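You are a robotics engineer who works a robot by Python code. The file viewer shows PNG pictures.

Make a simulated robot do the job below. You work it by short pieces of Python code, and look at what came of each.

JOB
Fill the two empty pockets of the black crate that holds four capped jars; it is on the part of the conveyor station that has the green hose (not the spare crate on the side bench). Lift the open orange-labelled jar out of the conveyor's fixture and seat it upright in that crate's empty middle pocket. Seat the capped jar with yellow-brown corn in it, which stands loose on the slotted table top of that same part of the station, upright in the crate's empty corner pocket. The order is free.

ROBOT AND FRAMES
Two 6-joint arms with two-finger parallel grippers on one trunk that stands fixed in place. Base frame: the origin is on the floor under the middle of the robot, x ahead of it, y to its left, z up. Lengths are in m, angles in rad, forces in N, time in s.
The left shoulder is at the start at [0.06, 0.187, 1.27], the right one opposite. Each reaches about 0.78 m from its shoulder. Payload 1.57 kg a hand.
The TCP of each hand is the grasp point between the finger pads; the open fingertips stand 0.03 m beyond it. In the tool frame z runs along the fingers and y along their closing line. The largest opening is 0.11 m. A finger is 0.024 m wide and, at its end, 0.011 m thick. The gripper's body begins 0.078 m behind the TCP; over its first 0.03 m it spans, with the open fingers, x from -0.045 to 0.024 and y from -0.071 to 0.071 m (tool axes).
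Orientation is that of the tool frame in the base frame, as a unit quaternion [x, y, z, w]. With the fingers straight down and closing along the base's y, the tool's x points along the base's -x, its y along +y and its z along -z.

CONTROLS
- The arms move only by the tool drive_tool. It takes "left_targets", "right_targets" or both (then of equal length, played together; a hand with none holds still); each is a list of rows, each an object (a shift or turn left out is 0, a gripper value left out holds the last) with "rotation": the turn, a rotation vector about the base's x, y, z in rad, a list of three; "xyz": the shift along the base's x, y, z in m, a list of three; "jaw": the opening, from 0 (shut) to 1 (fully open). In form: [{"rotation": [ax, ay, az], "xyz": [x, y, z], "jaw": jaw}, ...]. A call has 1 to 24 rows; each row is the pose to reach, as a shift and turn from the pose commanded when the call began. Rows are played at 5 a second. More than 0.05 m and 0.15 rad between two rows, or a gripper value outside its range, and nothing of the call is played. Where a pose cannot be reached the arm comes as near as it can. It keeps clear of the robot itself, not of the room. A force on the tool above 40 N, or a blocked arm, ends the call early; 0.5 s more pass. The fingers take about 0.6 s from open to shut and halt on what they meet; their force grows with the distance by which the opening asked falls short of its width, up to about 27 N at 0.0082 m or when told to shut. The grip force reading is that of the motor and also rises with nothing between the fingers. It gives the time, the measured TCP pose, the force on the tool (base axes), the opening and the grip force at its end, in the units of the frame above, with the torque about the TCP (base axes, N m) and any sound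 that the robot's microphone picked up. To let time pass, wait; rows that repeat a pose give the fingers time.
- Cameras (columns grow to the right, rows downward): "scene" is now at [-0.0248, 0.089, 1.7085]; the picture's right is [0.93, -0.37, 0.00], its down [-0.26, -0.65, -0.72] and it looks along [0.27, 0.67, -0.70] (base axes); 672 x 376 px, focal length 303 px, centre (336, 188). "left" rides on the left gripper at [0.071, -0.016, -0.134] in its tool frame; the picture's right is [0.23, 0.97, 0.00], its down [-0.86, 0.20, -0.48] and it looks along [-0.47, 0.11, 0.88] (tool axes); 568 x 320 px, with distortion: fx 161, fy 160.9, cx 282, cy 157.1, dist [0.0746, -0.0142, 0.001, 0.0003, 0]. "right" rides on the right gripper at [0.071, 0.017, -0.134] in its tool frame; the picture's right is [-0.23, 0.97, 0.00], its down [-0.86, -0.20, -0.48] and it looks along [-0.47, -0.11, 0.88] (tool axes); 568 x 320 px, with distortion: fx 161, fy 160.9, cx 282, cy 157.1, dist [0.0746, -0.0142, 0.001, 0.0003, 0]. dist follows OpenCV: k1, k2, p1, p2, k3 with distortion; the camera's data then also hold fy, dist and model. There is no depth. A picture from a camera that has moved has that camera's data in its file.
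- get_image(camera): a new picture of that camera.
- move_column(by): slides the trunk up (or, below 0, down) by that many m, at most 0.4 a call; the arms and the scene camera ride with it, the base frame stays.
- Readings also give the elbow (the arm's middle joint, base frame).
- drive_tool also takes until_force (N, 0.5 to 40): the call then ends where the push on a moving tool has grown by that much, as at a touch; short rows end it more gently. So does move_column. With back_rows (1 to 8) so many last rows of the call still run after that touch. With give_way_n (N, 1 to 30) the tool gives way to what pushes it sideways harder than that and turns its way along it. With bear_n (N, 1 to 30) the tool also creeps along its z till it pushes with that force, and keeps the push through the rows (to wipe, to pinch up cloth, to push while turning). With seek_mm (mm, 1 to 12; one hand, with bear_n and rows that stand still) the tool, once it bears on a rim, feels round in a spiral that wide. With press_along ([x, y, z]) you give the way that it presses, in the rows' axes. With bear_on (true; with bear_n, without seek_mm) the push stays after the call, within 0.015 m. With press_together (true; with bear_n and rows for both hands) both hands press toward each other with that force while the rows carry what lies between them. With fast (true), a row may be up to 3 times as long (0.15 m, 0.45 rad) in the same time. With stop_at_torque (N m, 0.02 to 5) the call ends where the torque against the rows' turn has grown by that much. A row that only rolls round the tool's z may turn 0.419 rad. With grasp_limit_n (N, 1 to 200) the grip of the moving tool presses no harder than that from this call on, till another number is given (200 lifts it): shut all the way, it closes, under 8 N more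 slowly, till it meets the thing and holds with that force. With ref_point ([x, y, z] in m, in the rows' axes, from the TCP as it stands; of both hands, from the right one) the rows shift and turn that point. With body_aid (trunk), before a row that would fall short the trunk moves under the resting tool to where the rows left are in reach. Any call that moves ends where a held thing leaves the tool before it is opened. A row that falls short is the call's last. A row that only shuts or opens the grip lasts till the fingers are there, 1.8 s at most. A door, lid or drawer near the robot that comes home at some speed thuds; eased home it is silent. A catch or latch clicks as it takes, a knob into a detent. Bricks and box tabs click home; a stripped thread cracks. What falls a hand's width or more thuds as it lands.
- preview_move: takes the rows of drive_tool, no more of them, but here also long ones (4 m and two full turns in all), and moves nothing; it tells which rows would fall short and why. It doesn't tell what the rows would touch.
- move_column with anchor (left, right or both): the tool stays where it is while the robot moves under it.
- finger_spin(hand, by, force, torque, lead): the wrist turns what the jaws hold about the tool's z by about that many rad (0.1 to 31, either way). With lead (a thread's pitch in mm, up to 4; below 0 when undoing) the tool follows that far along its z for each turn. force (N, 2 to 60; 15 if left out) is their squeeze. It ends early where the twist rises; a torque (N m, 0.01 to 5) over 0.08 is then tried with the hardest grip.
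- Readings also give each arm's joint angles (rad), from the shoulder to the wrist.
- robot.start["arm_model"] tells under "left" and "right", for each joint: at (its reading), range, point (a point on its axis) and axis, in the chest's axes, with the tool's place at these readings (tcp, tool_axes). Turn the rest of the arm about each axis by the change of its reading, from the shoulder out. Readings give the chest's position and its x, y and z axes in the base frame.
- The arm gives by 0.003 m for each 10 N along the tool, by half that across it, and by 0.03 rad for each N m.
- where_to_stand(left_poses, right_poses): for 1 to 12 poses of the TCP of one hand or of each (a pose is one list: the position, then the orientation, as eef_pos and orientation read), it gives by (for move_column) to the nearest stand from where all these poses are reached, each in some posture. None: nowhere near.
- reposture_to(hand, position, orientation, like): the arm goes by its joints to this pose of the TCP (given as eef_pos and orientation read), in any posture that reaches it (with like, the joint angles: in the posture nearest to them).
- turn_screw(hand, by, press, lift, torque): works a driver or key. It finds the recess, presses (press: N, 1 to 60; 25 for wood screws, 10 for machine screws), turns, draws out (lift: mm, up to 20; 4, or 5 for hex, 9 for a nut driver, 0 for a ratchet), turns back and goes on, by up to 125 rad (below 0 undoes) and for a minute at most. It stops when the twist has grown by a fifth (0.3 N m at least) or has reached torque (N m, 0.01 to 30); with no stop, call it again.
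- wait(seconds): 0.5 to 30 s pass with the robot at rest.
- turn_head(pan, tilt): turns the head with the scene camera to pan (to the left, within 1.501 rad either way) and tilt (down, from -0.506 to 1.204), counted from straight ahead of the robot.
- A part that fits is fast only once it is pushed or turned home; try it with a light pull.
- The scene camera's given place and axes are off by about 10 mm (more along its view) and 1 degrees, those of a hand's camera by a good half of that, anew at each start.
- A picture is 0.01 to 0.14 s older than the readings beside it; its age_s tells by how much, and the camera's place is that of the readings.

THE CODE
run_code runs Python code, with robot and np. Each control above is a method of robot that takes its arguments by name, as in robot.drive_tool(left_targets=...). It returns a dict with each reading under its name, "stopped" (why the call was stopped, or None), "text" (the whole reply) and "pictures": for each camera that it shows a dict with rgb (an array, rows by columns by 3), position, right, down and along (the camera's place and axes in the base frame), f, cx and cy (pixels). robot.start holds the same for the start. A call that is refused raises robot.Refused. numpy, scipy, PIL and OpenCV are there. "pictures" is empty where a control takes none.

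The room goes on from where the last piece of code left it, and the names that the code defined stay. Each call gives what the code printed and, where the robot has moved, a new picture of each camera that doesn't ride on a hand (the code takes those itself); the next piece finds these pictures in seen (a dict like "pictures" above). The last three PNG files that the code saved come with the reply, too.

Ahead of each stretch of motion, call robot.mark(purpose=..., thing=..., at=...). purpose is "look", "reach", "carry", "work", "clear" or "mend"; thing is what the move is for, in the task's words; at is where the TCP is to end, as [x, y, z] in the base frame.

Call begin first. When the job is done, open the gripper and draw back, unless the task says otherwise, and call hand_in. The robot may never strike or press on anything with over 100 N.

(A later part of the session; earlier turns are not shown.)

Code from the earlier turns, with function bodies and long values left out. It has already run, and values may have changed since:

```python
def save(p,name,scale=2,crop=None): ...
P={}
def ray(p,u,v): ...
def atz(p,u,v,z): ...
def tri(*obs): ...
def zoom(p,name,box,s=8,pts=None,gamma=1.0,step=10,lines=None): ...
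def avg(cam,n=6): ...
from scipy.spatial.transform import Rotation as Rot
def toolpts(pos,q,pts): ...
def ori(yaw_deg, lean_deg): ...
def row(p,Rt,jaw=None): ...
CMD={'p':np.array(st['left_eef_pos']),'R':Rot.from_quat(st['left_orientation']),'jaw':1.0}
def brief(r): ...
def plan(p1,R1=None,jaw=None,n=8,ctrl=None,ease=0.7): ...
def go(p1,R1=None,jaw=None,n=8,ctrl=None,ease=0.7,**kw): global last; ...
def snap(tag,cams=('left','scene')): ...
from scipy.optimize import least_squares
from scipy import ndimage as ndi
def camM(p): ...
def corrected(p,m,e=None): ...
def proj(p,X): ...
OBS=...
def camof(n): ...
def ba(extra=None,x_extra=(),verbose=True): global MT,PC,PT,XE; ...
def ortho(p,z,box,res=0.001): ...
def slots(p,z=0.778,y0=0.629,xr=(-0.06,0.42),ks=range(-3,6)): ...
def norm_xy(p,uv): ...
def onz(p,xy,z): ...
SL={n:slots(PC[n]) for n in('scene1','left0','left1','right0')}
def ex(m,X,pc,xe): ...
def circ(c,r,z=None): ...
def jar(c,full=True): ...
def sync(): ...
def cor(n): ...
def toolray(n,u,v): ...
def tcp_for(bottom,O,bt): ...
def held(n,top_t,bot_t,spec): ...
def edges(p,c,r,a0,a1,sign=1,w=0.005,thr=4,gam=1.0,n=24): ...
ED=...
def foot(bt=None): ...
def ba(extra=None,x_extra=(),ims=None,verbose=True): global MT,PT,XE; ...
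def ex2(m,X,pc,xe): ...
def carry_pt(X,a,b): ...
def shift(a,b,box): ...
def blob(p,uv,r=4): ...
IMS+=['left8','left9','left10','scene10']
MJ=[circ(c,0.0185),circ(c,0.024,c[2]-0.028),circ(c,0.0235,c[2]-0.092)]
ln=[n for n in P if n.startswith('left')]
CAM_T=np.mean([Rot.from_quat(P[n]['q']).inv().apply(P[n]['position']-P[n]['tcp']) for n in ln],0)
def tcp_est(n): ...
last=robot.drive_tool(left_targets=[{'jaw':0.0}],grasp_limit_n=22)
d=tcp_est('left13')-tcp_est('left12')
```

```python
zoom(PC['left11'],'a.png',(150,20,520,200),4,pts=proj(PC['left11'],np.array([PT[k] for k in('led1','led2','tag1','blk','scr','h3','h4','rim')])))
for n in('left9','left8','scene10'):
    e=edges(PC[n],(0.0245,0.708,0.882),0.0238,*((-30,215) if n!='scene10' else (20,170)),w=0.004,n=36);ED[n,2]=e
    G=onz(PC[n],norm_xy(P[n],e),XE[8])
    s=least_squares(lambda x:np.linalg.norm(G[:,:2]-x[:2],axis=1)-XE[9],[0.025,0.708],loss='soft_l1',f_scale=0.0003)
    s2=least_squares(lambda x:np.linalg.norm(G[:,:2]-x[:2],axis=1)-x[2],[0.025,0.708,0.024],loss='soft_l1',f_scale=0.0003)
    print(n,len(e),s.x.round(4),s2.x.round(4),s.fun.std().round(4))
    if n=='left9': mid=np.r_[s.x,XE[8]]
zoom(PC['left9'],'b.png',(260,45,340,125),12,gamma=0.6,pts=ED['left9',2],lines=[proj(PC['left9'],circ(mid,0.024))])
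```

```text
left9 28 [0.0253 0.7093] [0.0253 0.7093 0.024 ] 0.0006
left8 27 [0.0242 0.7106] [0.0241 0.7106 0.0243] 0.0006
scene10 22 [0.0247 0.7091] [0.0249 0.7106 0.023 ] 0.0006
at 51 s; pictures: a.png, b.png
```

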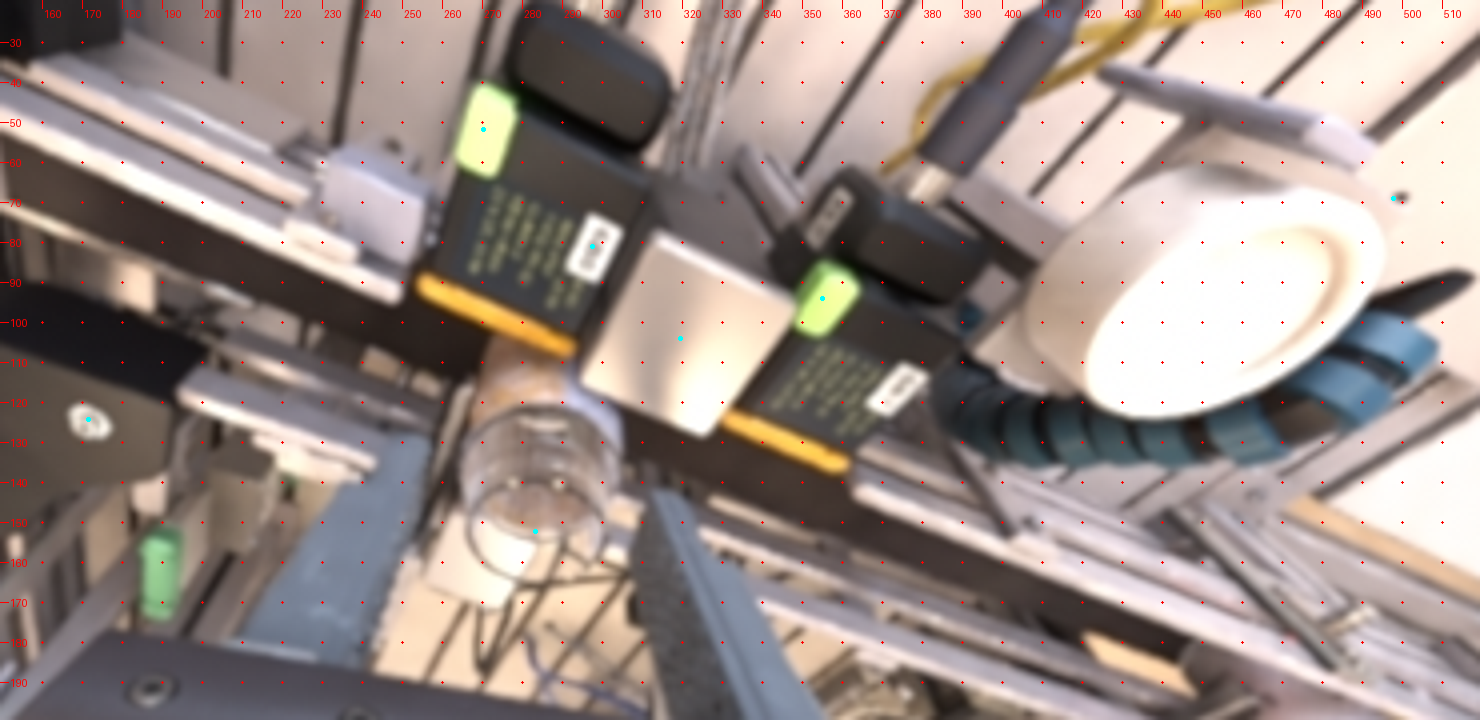

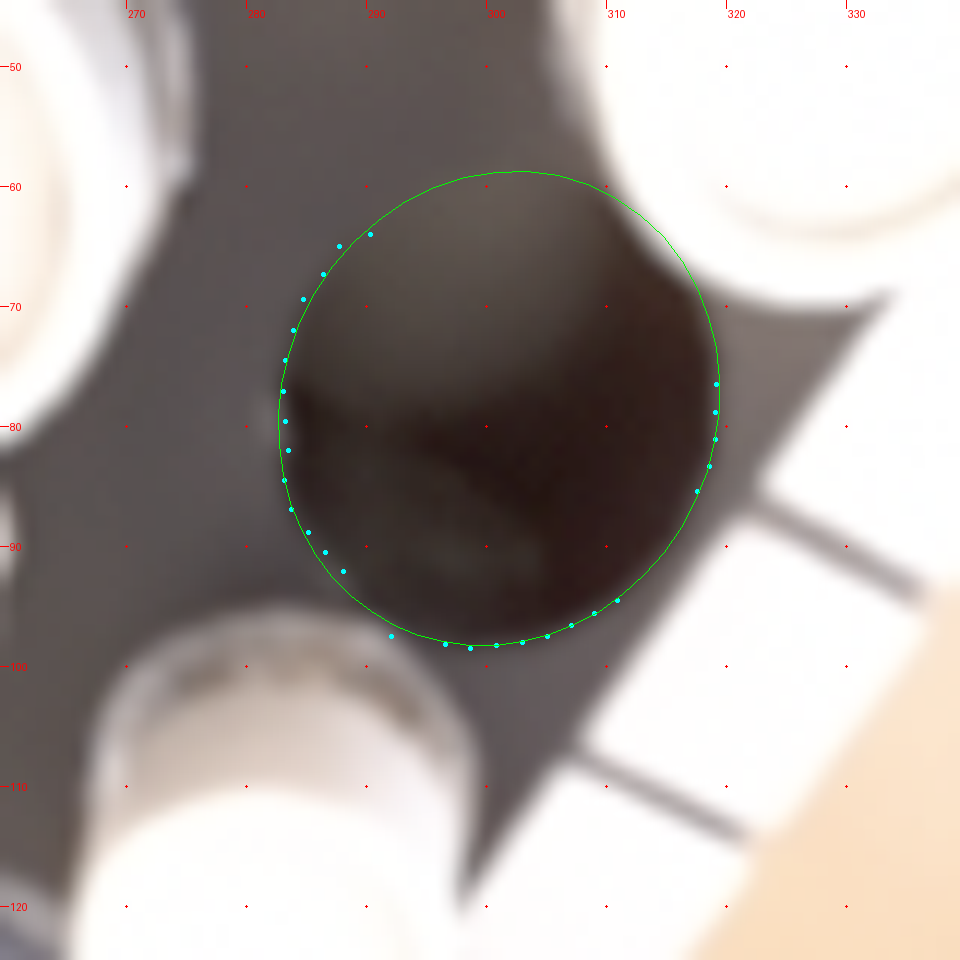

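```python
Rg2=ori(10,15.1);pg2=np.array([0.4934,0.4914,1.0108])
top2=Rg2.inv().apply(PT['rim']-pg2);bot2=Rg2.inv().apply(PT['rim']-[0,0,0.092]-pg2);top2[1]=0.0;bot2[1]=0.0
print(top2,bot2)
O3=ori(88,15)
hov=tcp_for((0.0252,0.7097,0.94),O3,bot2);print(hov)
CMD['p']=np.array([0.4934,0.4915,1.0805])
ctrl=[(0.485,0.49,1.16),(0.22,0.55,1.16),(0.04,0.69,1.11)]
rows,_=plan(hov,O3,n=22,ctrl=ctrl)
print(np.array([np.array(r_['xyz'])+CMD['p'] for r_ in rows]).round(3))
pv=robot.preview_move(left_targets=rows)['text'];print(pv)
if pv.startswith('every'):
    go(hov,O3,n=22,ctrl=ctrl)
    snap('14');cor('left14');cor('scene14');print(tcp_est('left14'))
    print(shift('left13','left14',(272,115,298,128)))
    save(P['left14'],'a.png',2.5)
    spec2=[(0,0.0185),(0.026,0.024),(0.089,0.0235)]
    M=held('left14',top2,bot2,spec2)+[circ(mid,0.024)]
    zoom(PC['left14'],'b.png',(240,60,335,175),10,gamma=0.7,lines=[proj(PC['left14'],m) for m in M])
    zoom(PC['scene14'],'c.png',(250,190,330,275),12,gamma=0.8,lines=[proj(PC['scene14'],m) for m in M])
```

```text
[-0.00153947  0.          0.0170353 ] [0.02242695 0.         0.10585878]
[0.02499983 0.70396799 1.04805625]
[[0.491 0.492 1.09 ]
 [0.483 0.493 1.101]
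 [0.47  0.496 1.112]
 [0.452 0.501 1.121]
 [0.429 0.507 1.128]
 [0.403 0.515 1.133]
 [0.375 0.525 1.137]
 [0.345 0.535 1.139]
 [0.313 0.548 1.139]
 [0.281 0.561 1.138]
 [0.248 0.575 1.136]
 [0.216 0.59  1.132]
 [0.185 0.605 1.127]
 [0.155 0.621 1.121]
 [0.128 0.636 1.114]
 [0.103 0.651 1.106]
 [0.081 0.664 1.097]
 [0.062 0.677 1.087]
 [0.047 0.687 1.077]
 [0.035 0.695 1.067]
 [0.028 0.701 1.057]
 [0.025 0.704 1.048]]
every row is in reach
{'stopped': None, 't': 56.2, 'left_eef_pos': [0.0236, 0.703, 1.0482], 'left_orientation': [-0.688, 0.713, 0.091, 0.093], 'left_force': [0.3, -0.2, -1.1], 'left_ft_torque': [0.01, 0.0, 0.0], 'left_width': 0.0372, 'left_grasp_force': 21.5, 'left_joint angles': [1.656, 0.88, 0.0, 1.415, 0.052, 0.583, -0.161], 'chest position': [0.0, 0.0023, 1.2701]}
  > left joints allow a turn about the tool's z of: [2.793, -3.142]
[0.02327373 0.70351364 1.04800144]
[0.2  0.26]
at 56 s; pictures: scene, a.png, b.png, c.png
```

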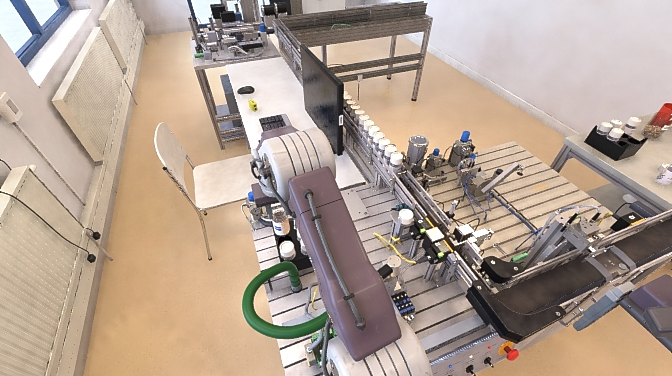

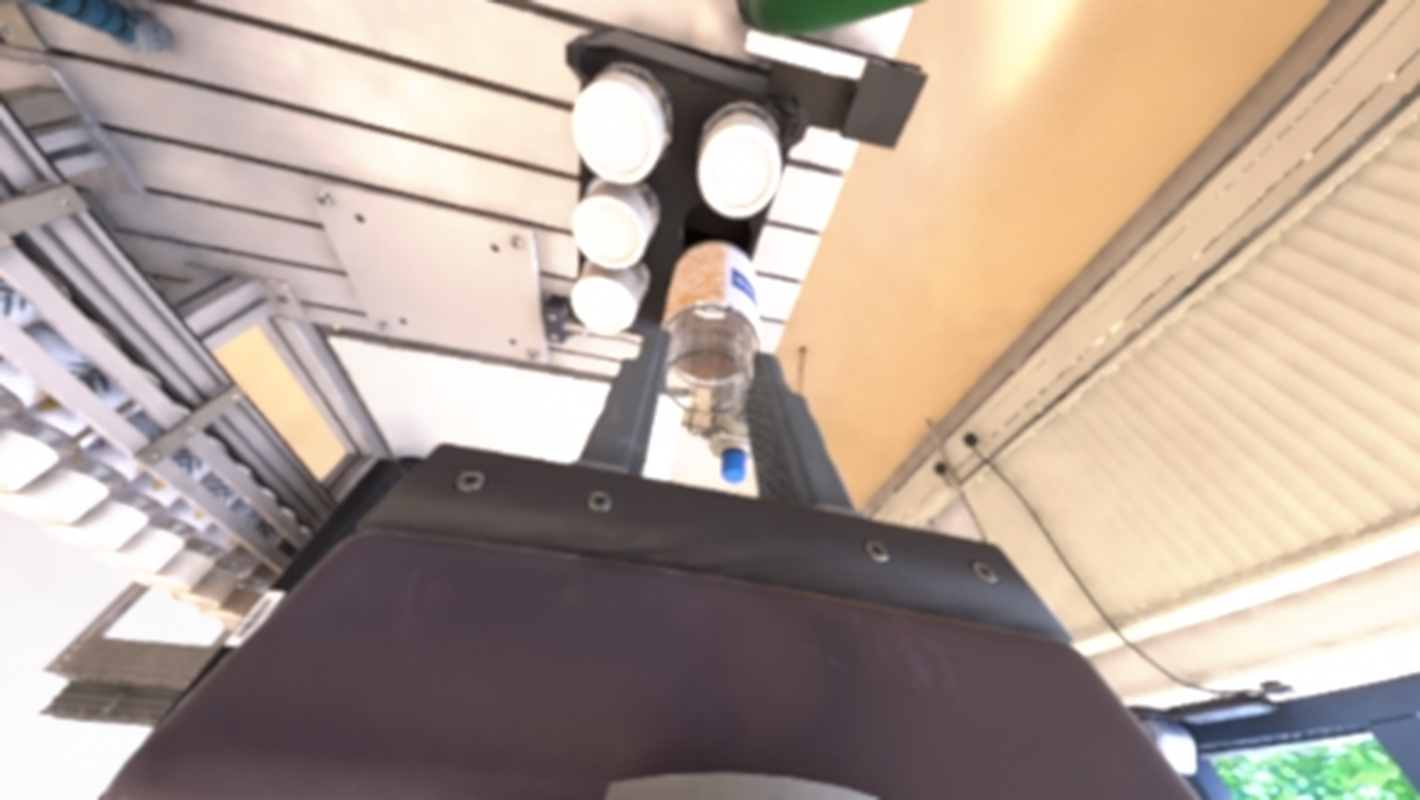

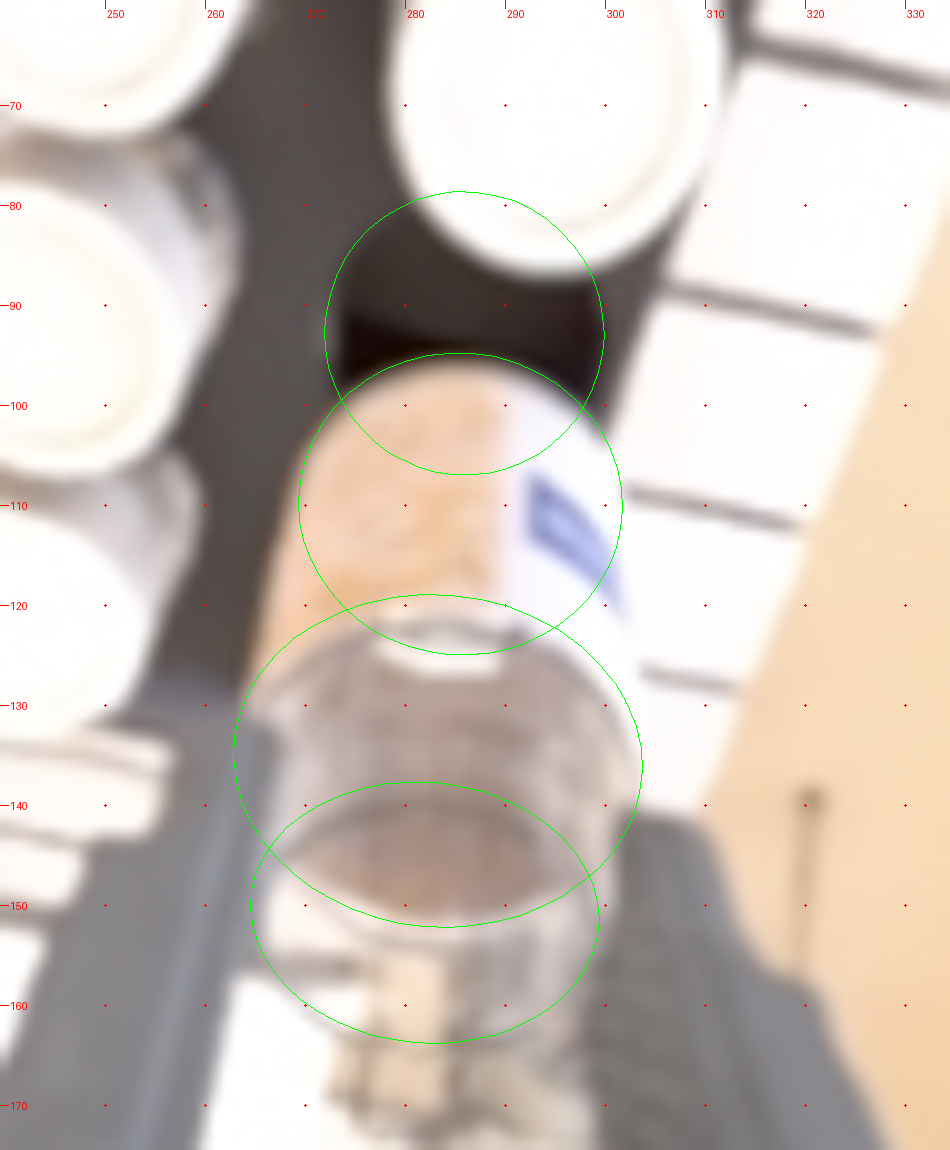

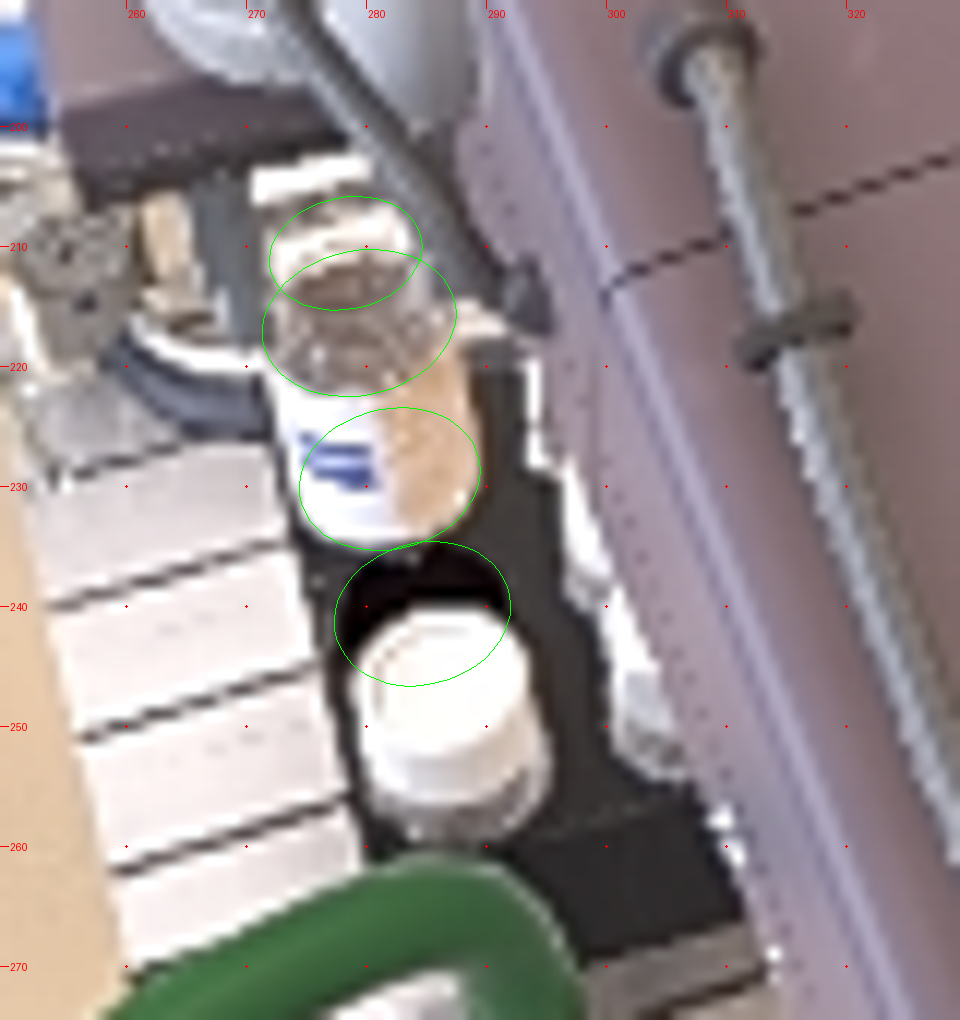

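```python
for k,uv in dict(led1=(271,52),tag1=(297.7,81.3),led2=(356,94),scr=(171.8,125),rim=(283.5,152.4)).items(): OBS[k]['left11']=uv
OBS['rim']['left10']=(283.3,126.2)
for k in('h1','h2','h3','h4'): OBS[k]['left14']=blob(P['left14'],proj(PC['left14'],PT[k])[0],4)
for n in('left11','left14'): SL[n]=slots(PC[n],0.776,0.6307,ks=range(-6,6))
SLN={n:norm_xy(P[n],v[:,1:]) for n,v in SL.items() if len(v)}
ED['left14',2]=np.vstack([edges(PC['left14'],(0.0245,0.7093,0.882),0.0238,-50,15,w=0.004,n=8),edges(PC['left14'],(0.0245,0.7093,0.882),0.0238,160,195,w=0.003,n=6).reshape(-1,2)])
EDN={k:norm_xy(P[k[0]],e) for k,e in ED.items() if len(e)>4 and k!=('left8',2)}
def ex3(m,X,pc,xe):
    r=ex(m,X,pc,xe)
    for (n,k),xy in EDN.items():
        c=[xe[4:6],xe[6:8],xe[10:12]][k]
        G=onz(pc[n],xy,xe[8]);r.append((np.linalg.norm(G[:,:2]-c,axis=1)-xe[9])/(0.0008 if n.startswith('left') and n!='left0' else 0.0018))
    return r
IMS+=['left11','left14']
ba(ex3,np.r_[XE,0.025,0.7093],IMS,verbose=False)
print(PT['rim'],[proj(PC[i],PT['rim'])[0]-uv for i,uv in OBS['rim'].items()])
fo=PT['rim']-[0,0,0.092]
print('foot14',carry_pt(fo,'left11','left14'),carry_pt(PT['rim'],'left11','left14'))
for a,b in(('left11','left12'),('left11','left13'),('left11','left14'),('left13','left14')):
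    print(a,b,shift(a,b,(268,118,278,130)),shift(a,b,(270,137,296,147)),shift(a,b,(290,105,301,120)))
def vedge(n,u0,u1,v0,v1,sign):
    g=(P[n]['rgb'].astype(float)/255).mean(2);vs=np.arange(v0,v1,0.05);o=[]
    for u in range(u0,u1+1,2):
        v=ndi.map_coordinates(g,[vs,np.full_like(vs,u)],order=3);d=sign*ndi.gaussian_filter1d(v,8,order=1,mode='nearest');o.append((u,vs[d.argmax()]))
    return np.array(o)
for n,ref,c in(('left4','left2',np.r_[PT['loose'][:2],XE[0]]),('left5','left2',np.r_[PT['loose'][:2],XE[0]]),('left13','left11',fo),('left14','left11',fo)):
    for nm,h,e in(('foot',0.002,vedge(n,274,298,90,106,1)),('label',0.066,vedge(n,270,296,115,128,-1))):
        G=onz(PC[ref],norm_xy(P[n],e),c[2]+h)
        s=least_squares(lambda x:np.linalg.norm(G[:,:2]-x[:2],axis=1)-0.0237,c[:2],loss='soft_l1',f_scale=0.0003)
        Rt=Rot.from_euler('z',90 if ref=='left2' else 10,degrees=True)
        print(n,nm,'fwd,left offset',Rt.inv().apply(np.r_[s.x-c[:2],0])[:2].round(4),s.fun.std().round(4),e[:,1].min().round(2))
```

```text
cost 95.77492747211895 899
scene [-0.0114 -0.0006  0.0062 -0.0052 -0.0042 -0.0069] [0.003  0.0023 0.0018 0.002  0.0029 0.0019]
left [-0.0009 -0.0027 -0.0036 -0.0053  0.0031 -0.0038] [0.0005 0.0008 0.0011 0.0016 0.0018 0.0017]
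right [ 0.0043  0.0034  0.0062 -0.0062 -0.0022  0.0043] [0.0032 0.0032 0.0037 0.0061 0.0057 0.0049]
left0 [ 0.0007  0.0006 -0.0004  0.0006 -0.0002  0.0011]
left1 [-0.0003  0.0004  0.0011  0.0007  0.      0.0006]
left2 [ 0.0002 -0.0003 -0.0009 -0.0007  0.0001 -0.0004]
left4 [-0.0005  0.0002 -0.0003  0.0001  0.0009 -0.001 ]
left5 [-0.0001 -0.0017  0.0005 -0.0002 -0.0008 -0.0005]
left6 [ 0.     -0.0001 -0.0004 -0.0005  0.     -0.0002]
left7 [ 0.001   0.0007 -0.0001  0.0008 -0.0005 -0.0002]
left8 [ 0.0008  0.0008 -0.0001  0.0001 -0.0005  0.0026]
left9 [-0.001  -0.0003  0.0003 -0.      0.0004 -0.0007]
left10 [-0.0006  0.      0.0005  0.0006  0.0001  0.0001]
left11 [ 0.0001 -0.0002 -0.0003 -0.0003 -0.     -0.0001]
left14 [ 0.0004 -0.0004  0.0002 -0.0002 -0.0002 -0.0006]
extra [ 7.755e-01  6.305e-01 -7.000e-04  5.000e-02  2.620e-02  7.598e-01
  2.610e-02  7.089e-01  8.819e-01  2.400e-02  2.500e-02  7.091e-01] [0.0016 0.0007 0.0023 0.0001 0.0008 0.0011 0.0007 0.0008 0.0018 0.0002
 0.0007 0.0009]
[0.4989868  0.49260814 0.99494589] [array([-0.10886742, -0.00289529]), array([-0.20189151, -0.36705225]), array([0.09029059, 0.2225156 ])]
foot14 [0.02186194 0.70966371 0.94029459] [0.02238376 0.70920592 1.03229197]
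left11 left12 [-1.58  0.53] [-1.4   0.23] [-0.66 -0.69]
left11 left13 [-1.99  0.72] [-1.55  0.35] [ 0.96 -1.54]
left11 left14 [-3.13  1.84] [-1.02  0.41] [ 1.66 -1.68]
left13 left14 [-0.17  0.27] [-0.41  0.15] [-0.15 -0.1 ]
left4 foot fwd,left offset [ 0.0006 -0.0011] 0.0002 94.65
left4 label fwd,left offset [-0.0001 -0.0006] 0.0002 118.85
left5 foot fwd,left offset [ 0.0005 -0.0013] 0.0002 94.6
left5 label fwd,left offset [-0.0001 -0.0005] 0.0002 118.85
left13 foot fwd,left offset [ 0.0015 -0.0018] 0.0002 96.6
left13 label fwd,left offset [ 0.0009 -0.0013] 0.0003 120.55
left14 foot fwd,left offset [ 0.001  -0.0021] 0.0001 96.05
left14 label fwd,left offset [ 0.0019 -0.0007] 0.0032 122.1
at 56 s; pictures: none, as the robot has not moved
```

```python
go(CMD['p']+[0.0016,-0.0005,-0.054],n=7)
snap('15');cor('left15');cor('scene15');print(tcp_est('left15'))
def locate(n,r=5):
    p0=corrected(P[n],MT['left']);ks=('h1','h2','h3','h4')
    X=np.array([PT[k] for k in ks]);uv=np.array([blob(P[n],u,r) for u in proj(p0,X)])
    sl=slots(p0,XE[0],XE[1],ks=range(-4,6));xy=norm_xy(P[n],sl[:,1:])
    def f(e):
        p=corrected(P[n],MT['left'],e);G=onz(p,xy,XE[0])
        return np.r_[e[:3]/0.0009,e[3:]/0.0013,((proj(p,X)-uv)/0.15).ravel(),(G[:,1]-XE[1]-XE[2]*G[:,0]-XE[3]*sl[:,0])/0.0012]
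    s=least_squares(f,np.zeros(6),loss='soft_l1',f_scale=2,x_scale=0.001);PC[n]=corrected(P[n],MT['left'],s.x);print(n,s.x.round(4),round(s.cost,1))
locate('left15')
f15=carry_pt(fo,'left11','left15');print('foot',f15+[0.00075,0.0004,0],'top',carry_pt(PT['rim'],'left11','left15'))
print(shift('left14','left15',(284,104,299,119)),shift('scene14','scene15',(276,246,296,262)))
mid=np.r_[XE[10:12],XE[8]]
zoom(PC['left15'],'b.png',(240,60,335,175),10,gamma=0.7,lines=[proj(PC['left15'],circ(mid,0.024))])
zoom(PC['scene15'],'c.png',(250,190,330,275),12,gamma=0.8,lines=[proj(PC['scene15'],circ(mid,0.024))])
```

```text
{'stopped': None, 't': 58.6, 'left_eef_pos': [0.025, 0.7043, 0.9938], 'left_orientation': [-0.688, 0.713, 0.091, 0.093], 'left_force': [0.1, 0.0, -1.1], 'left_ft_torque': [-0.03, -0.04, 0.0], 'left_width': 0.0373, 'left_grasp_force': 21.2, 'left_joint angles': [1.651, 1.004, 0.0, 1.405, 0.063, 0.471, -0.169], 'chest position': [0.0, 0.0023, 1.2701]}
  > left joints allow a turn about the tool's z of: [2.793, -3.142]
[0.02472373 0.70351364 0.99350144]
left15 [ 0.0009  0.0012  0.0003 -0.0012 -0.0001  0.0003] 71.5
foot [0.02469035 0.70980739 0.88552696] top [0.02436951 0.70916479 0.97752563]
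[0.07 0.01] [ 0.02 -0.01]
at 59 s; pictures: scene, b.png, c.png
```

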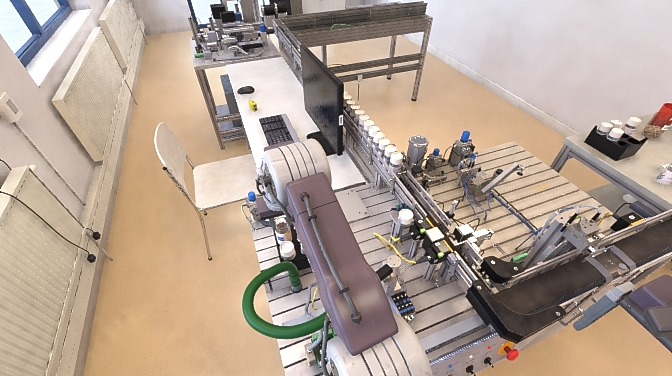

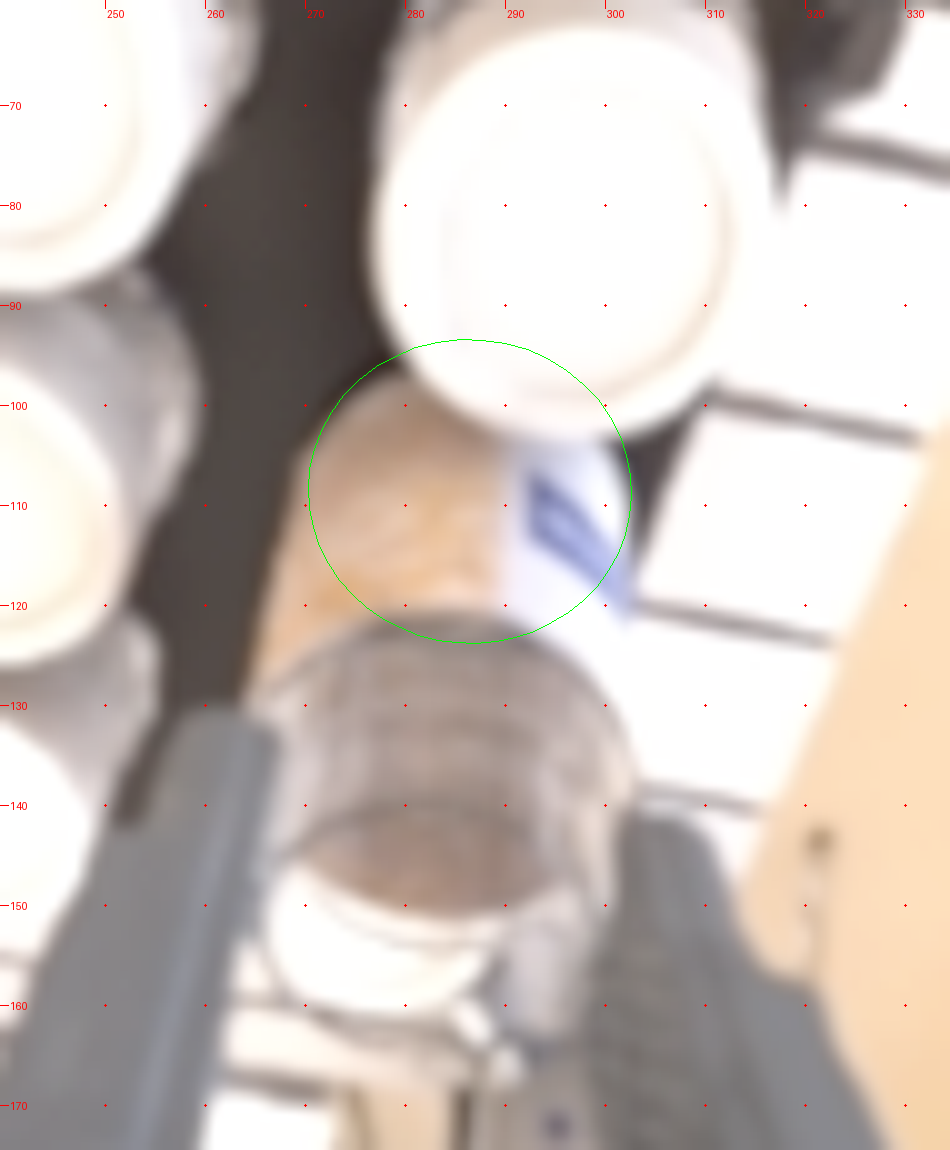

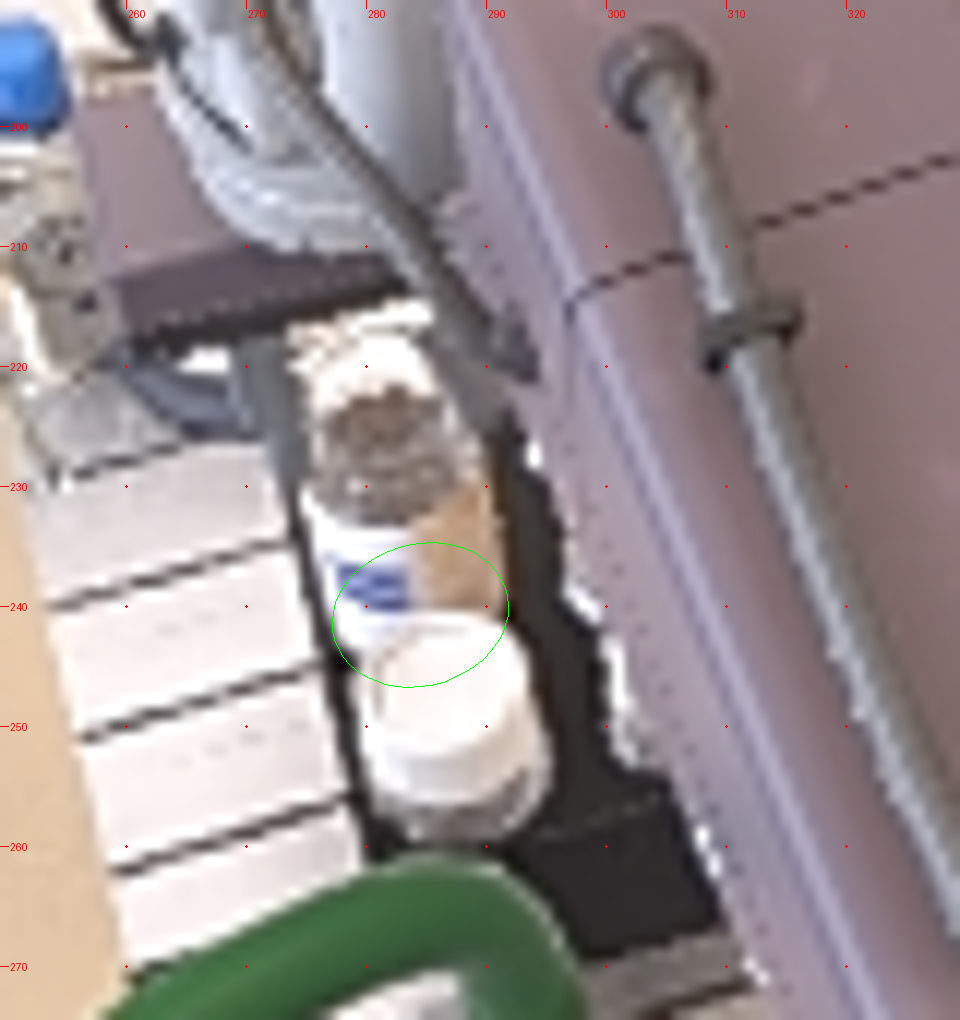

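```python
z_before=tcp_est('left15')[2]
zs=[0.002,0.005,0.008,0.011,0.015]+list(np.linspace(0.02,0.075,12))
rows=[{'xyz':[-0.0005,-0.0001,-float(z)]} for z in zs]
last=robot.drive_tool(left_targets=rows,until_force=8);brief(last)
snap('16');cor('scene16');locate('left16')
print('descent',z_before-tcp_est('left16')[2],'foot',carry_pt(fo,'left11','left16')+[0.00075,0.0004,0])
print('jar in hand',shift('left15','left16',(270,137,296,147)),'crate',shift('scene15','scene16',(276,246,296,262)))
save(P['left16'],'a.png',2.5)
zoom(PC['left16'],'b.png',(240,70,335,185),10,gamma=0.8,lines=[proj(PC['left16'],circ(mid,0.024))])
zoom(PC['scene16'],'c.png',(250,190,330,275),12,gamma=0.8)
```

```text
{'stopped': "stopped in row 17 (left hand): the force on the tool changed by as much as was asked; the commanded pose now lies on the row's line, as far along as the tool got", 't': 62.7, 'left_eef_pos': [0.0265, 0.7039, 0.9264], 'left_orientation': [-0.689, 0.713, 0.092, 0.093], 'left_force': [1.0, 0.8, -1.5], 'left_ft_torque': [0.03, 0.05, -0.02], 'left_width': 0.0372, 'left_grasp_force': 20.6, 'left_joint angles': [1.651, 1.185, 0.0, 1.33, 0.077, 0.365, -0.185], 'chest position': [0.0, 0.0021, 1.27]}
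  > left joints allow a turn about the tool's z of: [2.793, -3.142]
  > stopped in row 17 (left hand): the force on the tool changed by as much as was asked; the commanded pose now lies on the row's line, as far along as the tool got
left16 [ 0.      0.0003  0.0004  0.0002 -0.0005 -0.0003] 2.8
descent 0.06717700092289025 foot [0.02445248 0.70910052 0.81870063]
jar in hand [-0.09 -0.15] crate [0.06 0.02]
at 63 s; pictures: scene, a.png, b.png, c.png
```

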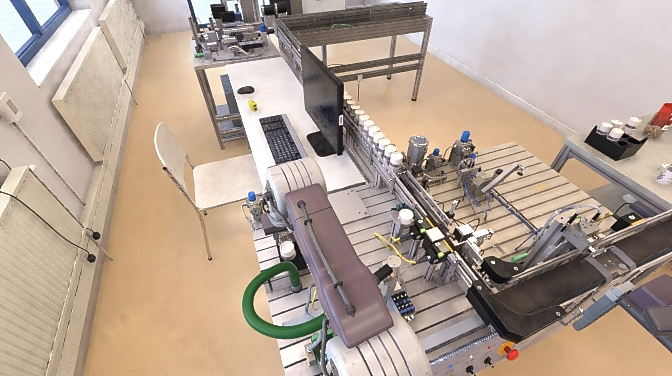

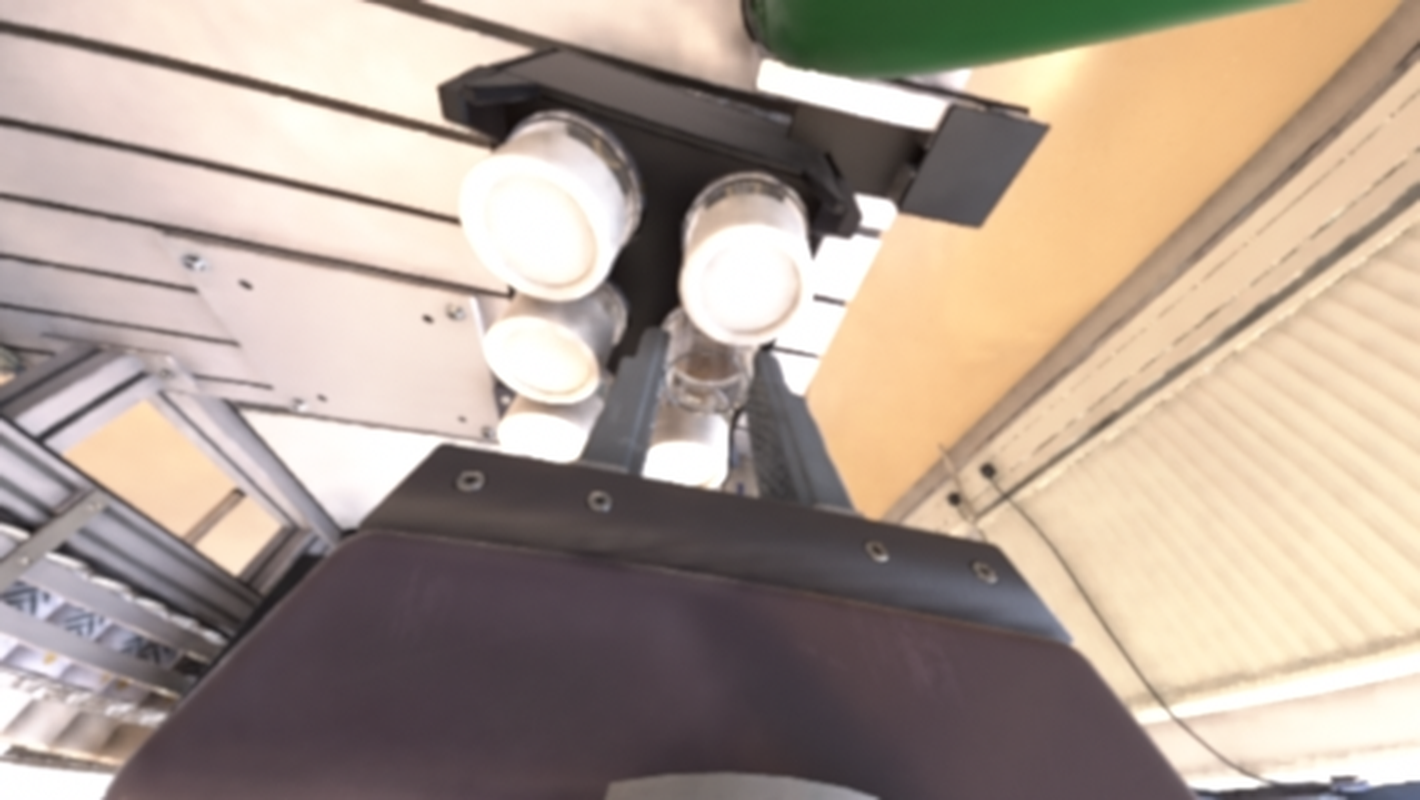

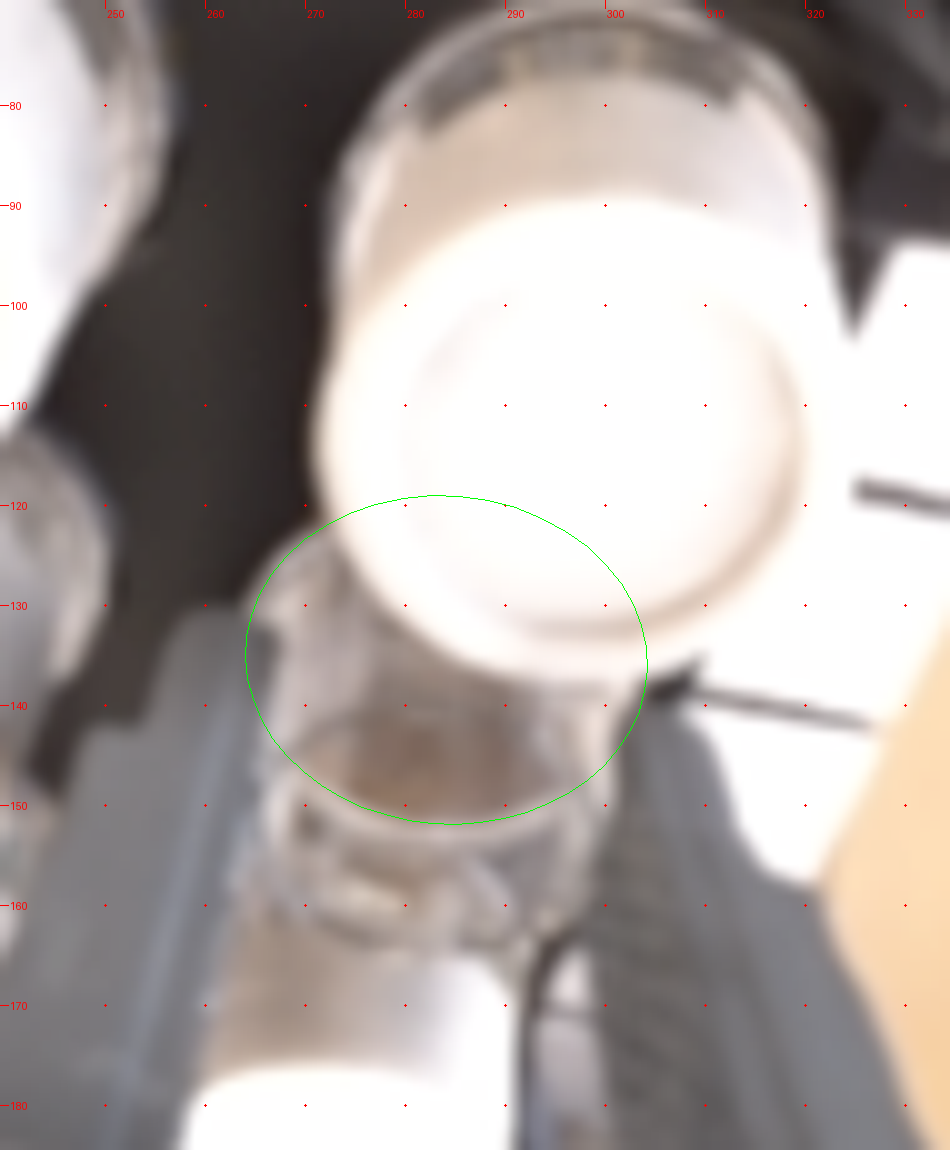

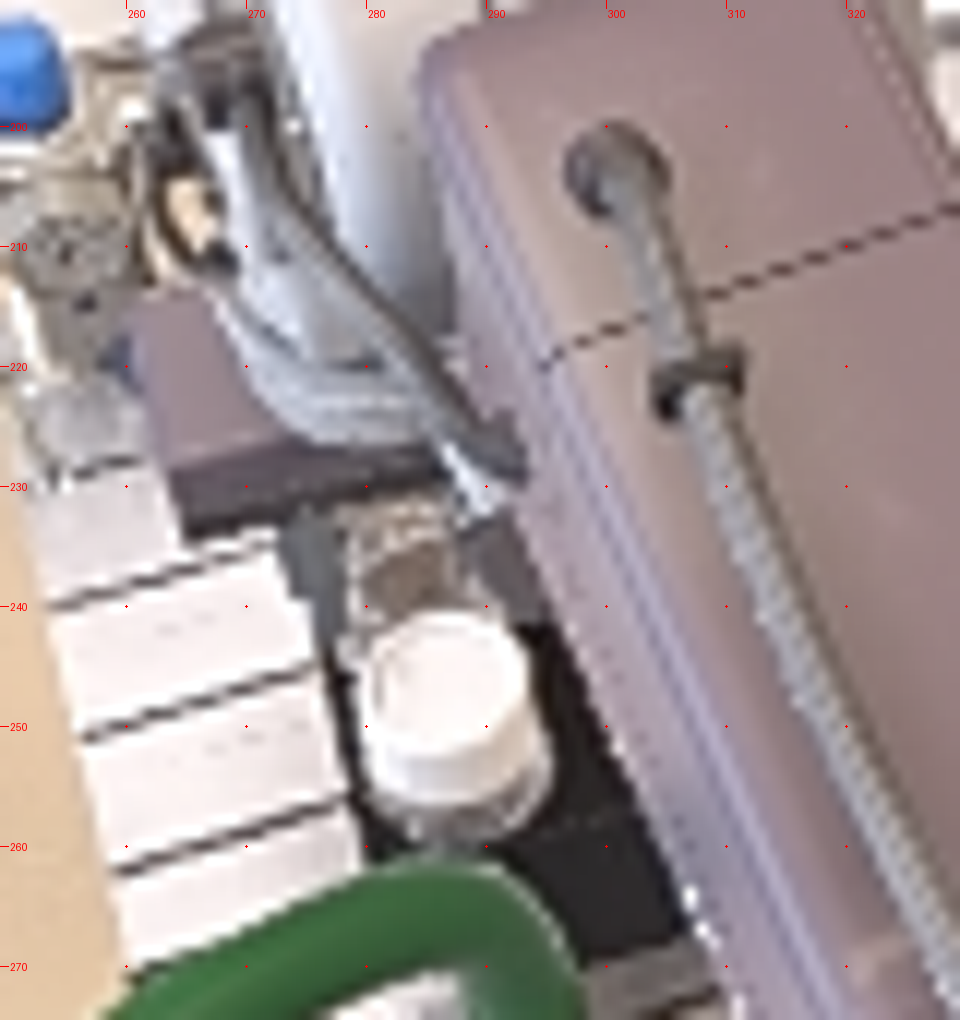

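```python
p=tcp_est('left16')
steps=[(0,0,0.008,0.44),(0,0,0.026,0.44),(0.002,-0.001,0.055,0.46),(0.01,-0.005,0.09,0.6),(0.024,-0.012,0.123,0.75),(0.04,-0.02,0.148,0.9),(0.052,-0.026,0.163,1.0),(0.058,-0.029,0.17,1.0)]
robot.mark(purpose='clear',thing='open orange-labelled jar',at=[float(x) for x in p+steps[-1][:3]])
last=robot.drive_tool(left_targets=[{'xyz':[0,0,0],'jaw':0.44}]+[{'xyz':list(s[:3]),'jaw':s[3]} for s in steps]);brief(last)
snap('17');cor('scene17');locate('left17',4)
save(P['left17'],'a.png',2.5)
M=[circ((0.025,0.7091,0.9107),0.0185),circ((0.0275,0.7595,0.9205),0.021)]
zoom(PC['left17'],'b.png',(250,35,370,150),10,gamma=0.9,lines=[proj(PC['left17'],m) for m in M])
zoom(PC['scene17'],'c.png',(250,190,330,275),12,gamma=0.8,lines=[proj(PC['scene17'],m) for m in M])
```

```text
{'stopped': None, 't': 65.2, 'left_eef_pos': [0.0828, 0.6736, 1.0966], 'left_orientation': [-0.689, 0.714, 0.09, 0.093], 'left_force': [0.3, -0.2, -0.3], 'left_ft_torque': [-0.03, 0.01, -0.01], 'left_width': 0.1098, 'left_grasp_force': 0.1, 'left_joint angles': [1.518, 0.691, 0.0, 1.578, -0.01, 0.611, 0.024], 'chest position': [0.0003, 0.0019, 1.2701]}
  > left joints allow a turn about the tool's z of: [2.967, -2.967]
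left17 [-0.0008  0.0003 -0.      0.      0.0014  0.0003] 127.3
at 65 s; pictures: scene, a.png, b.png, c.png
```

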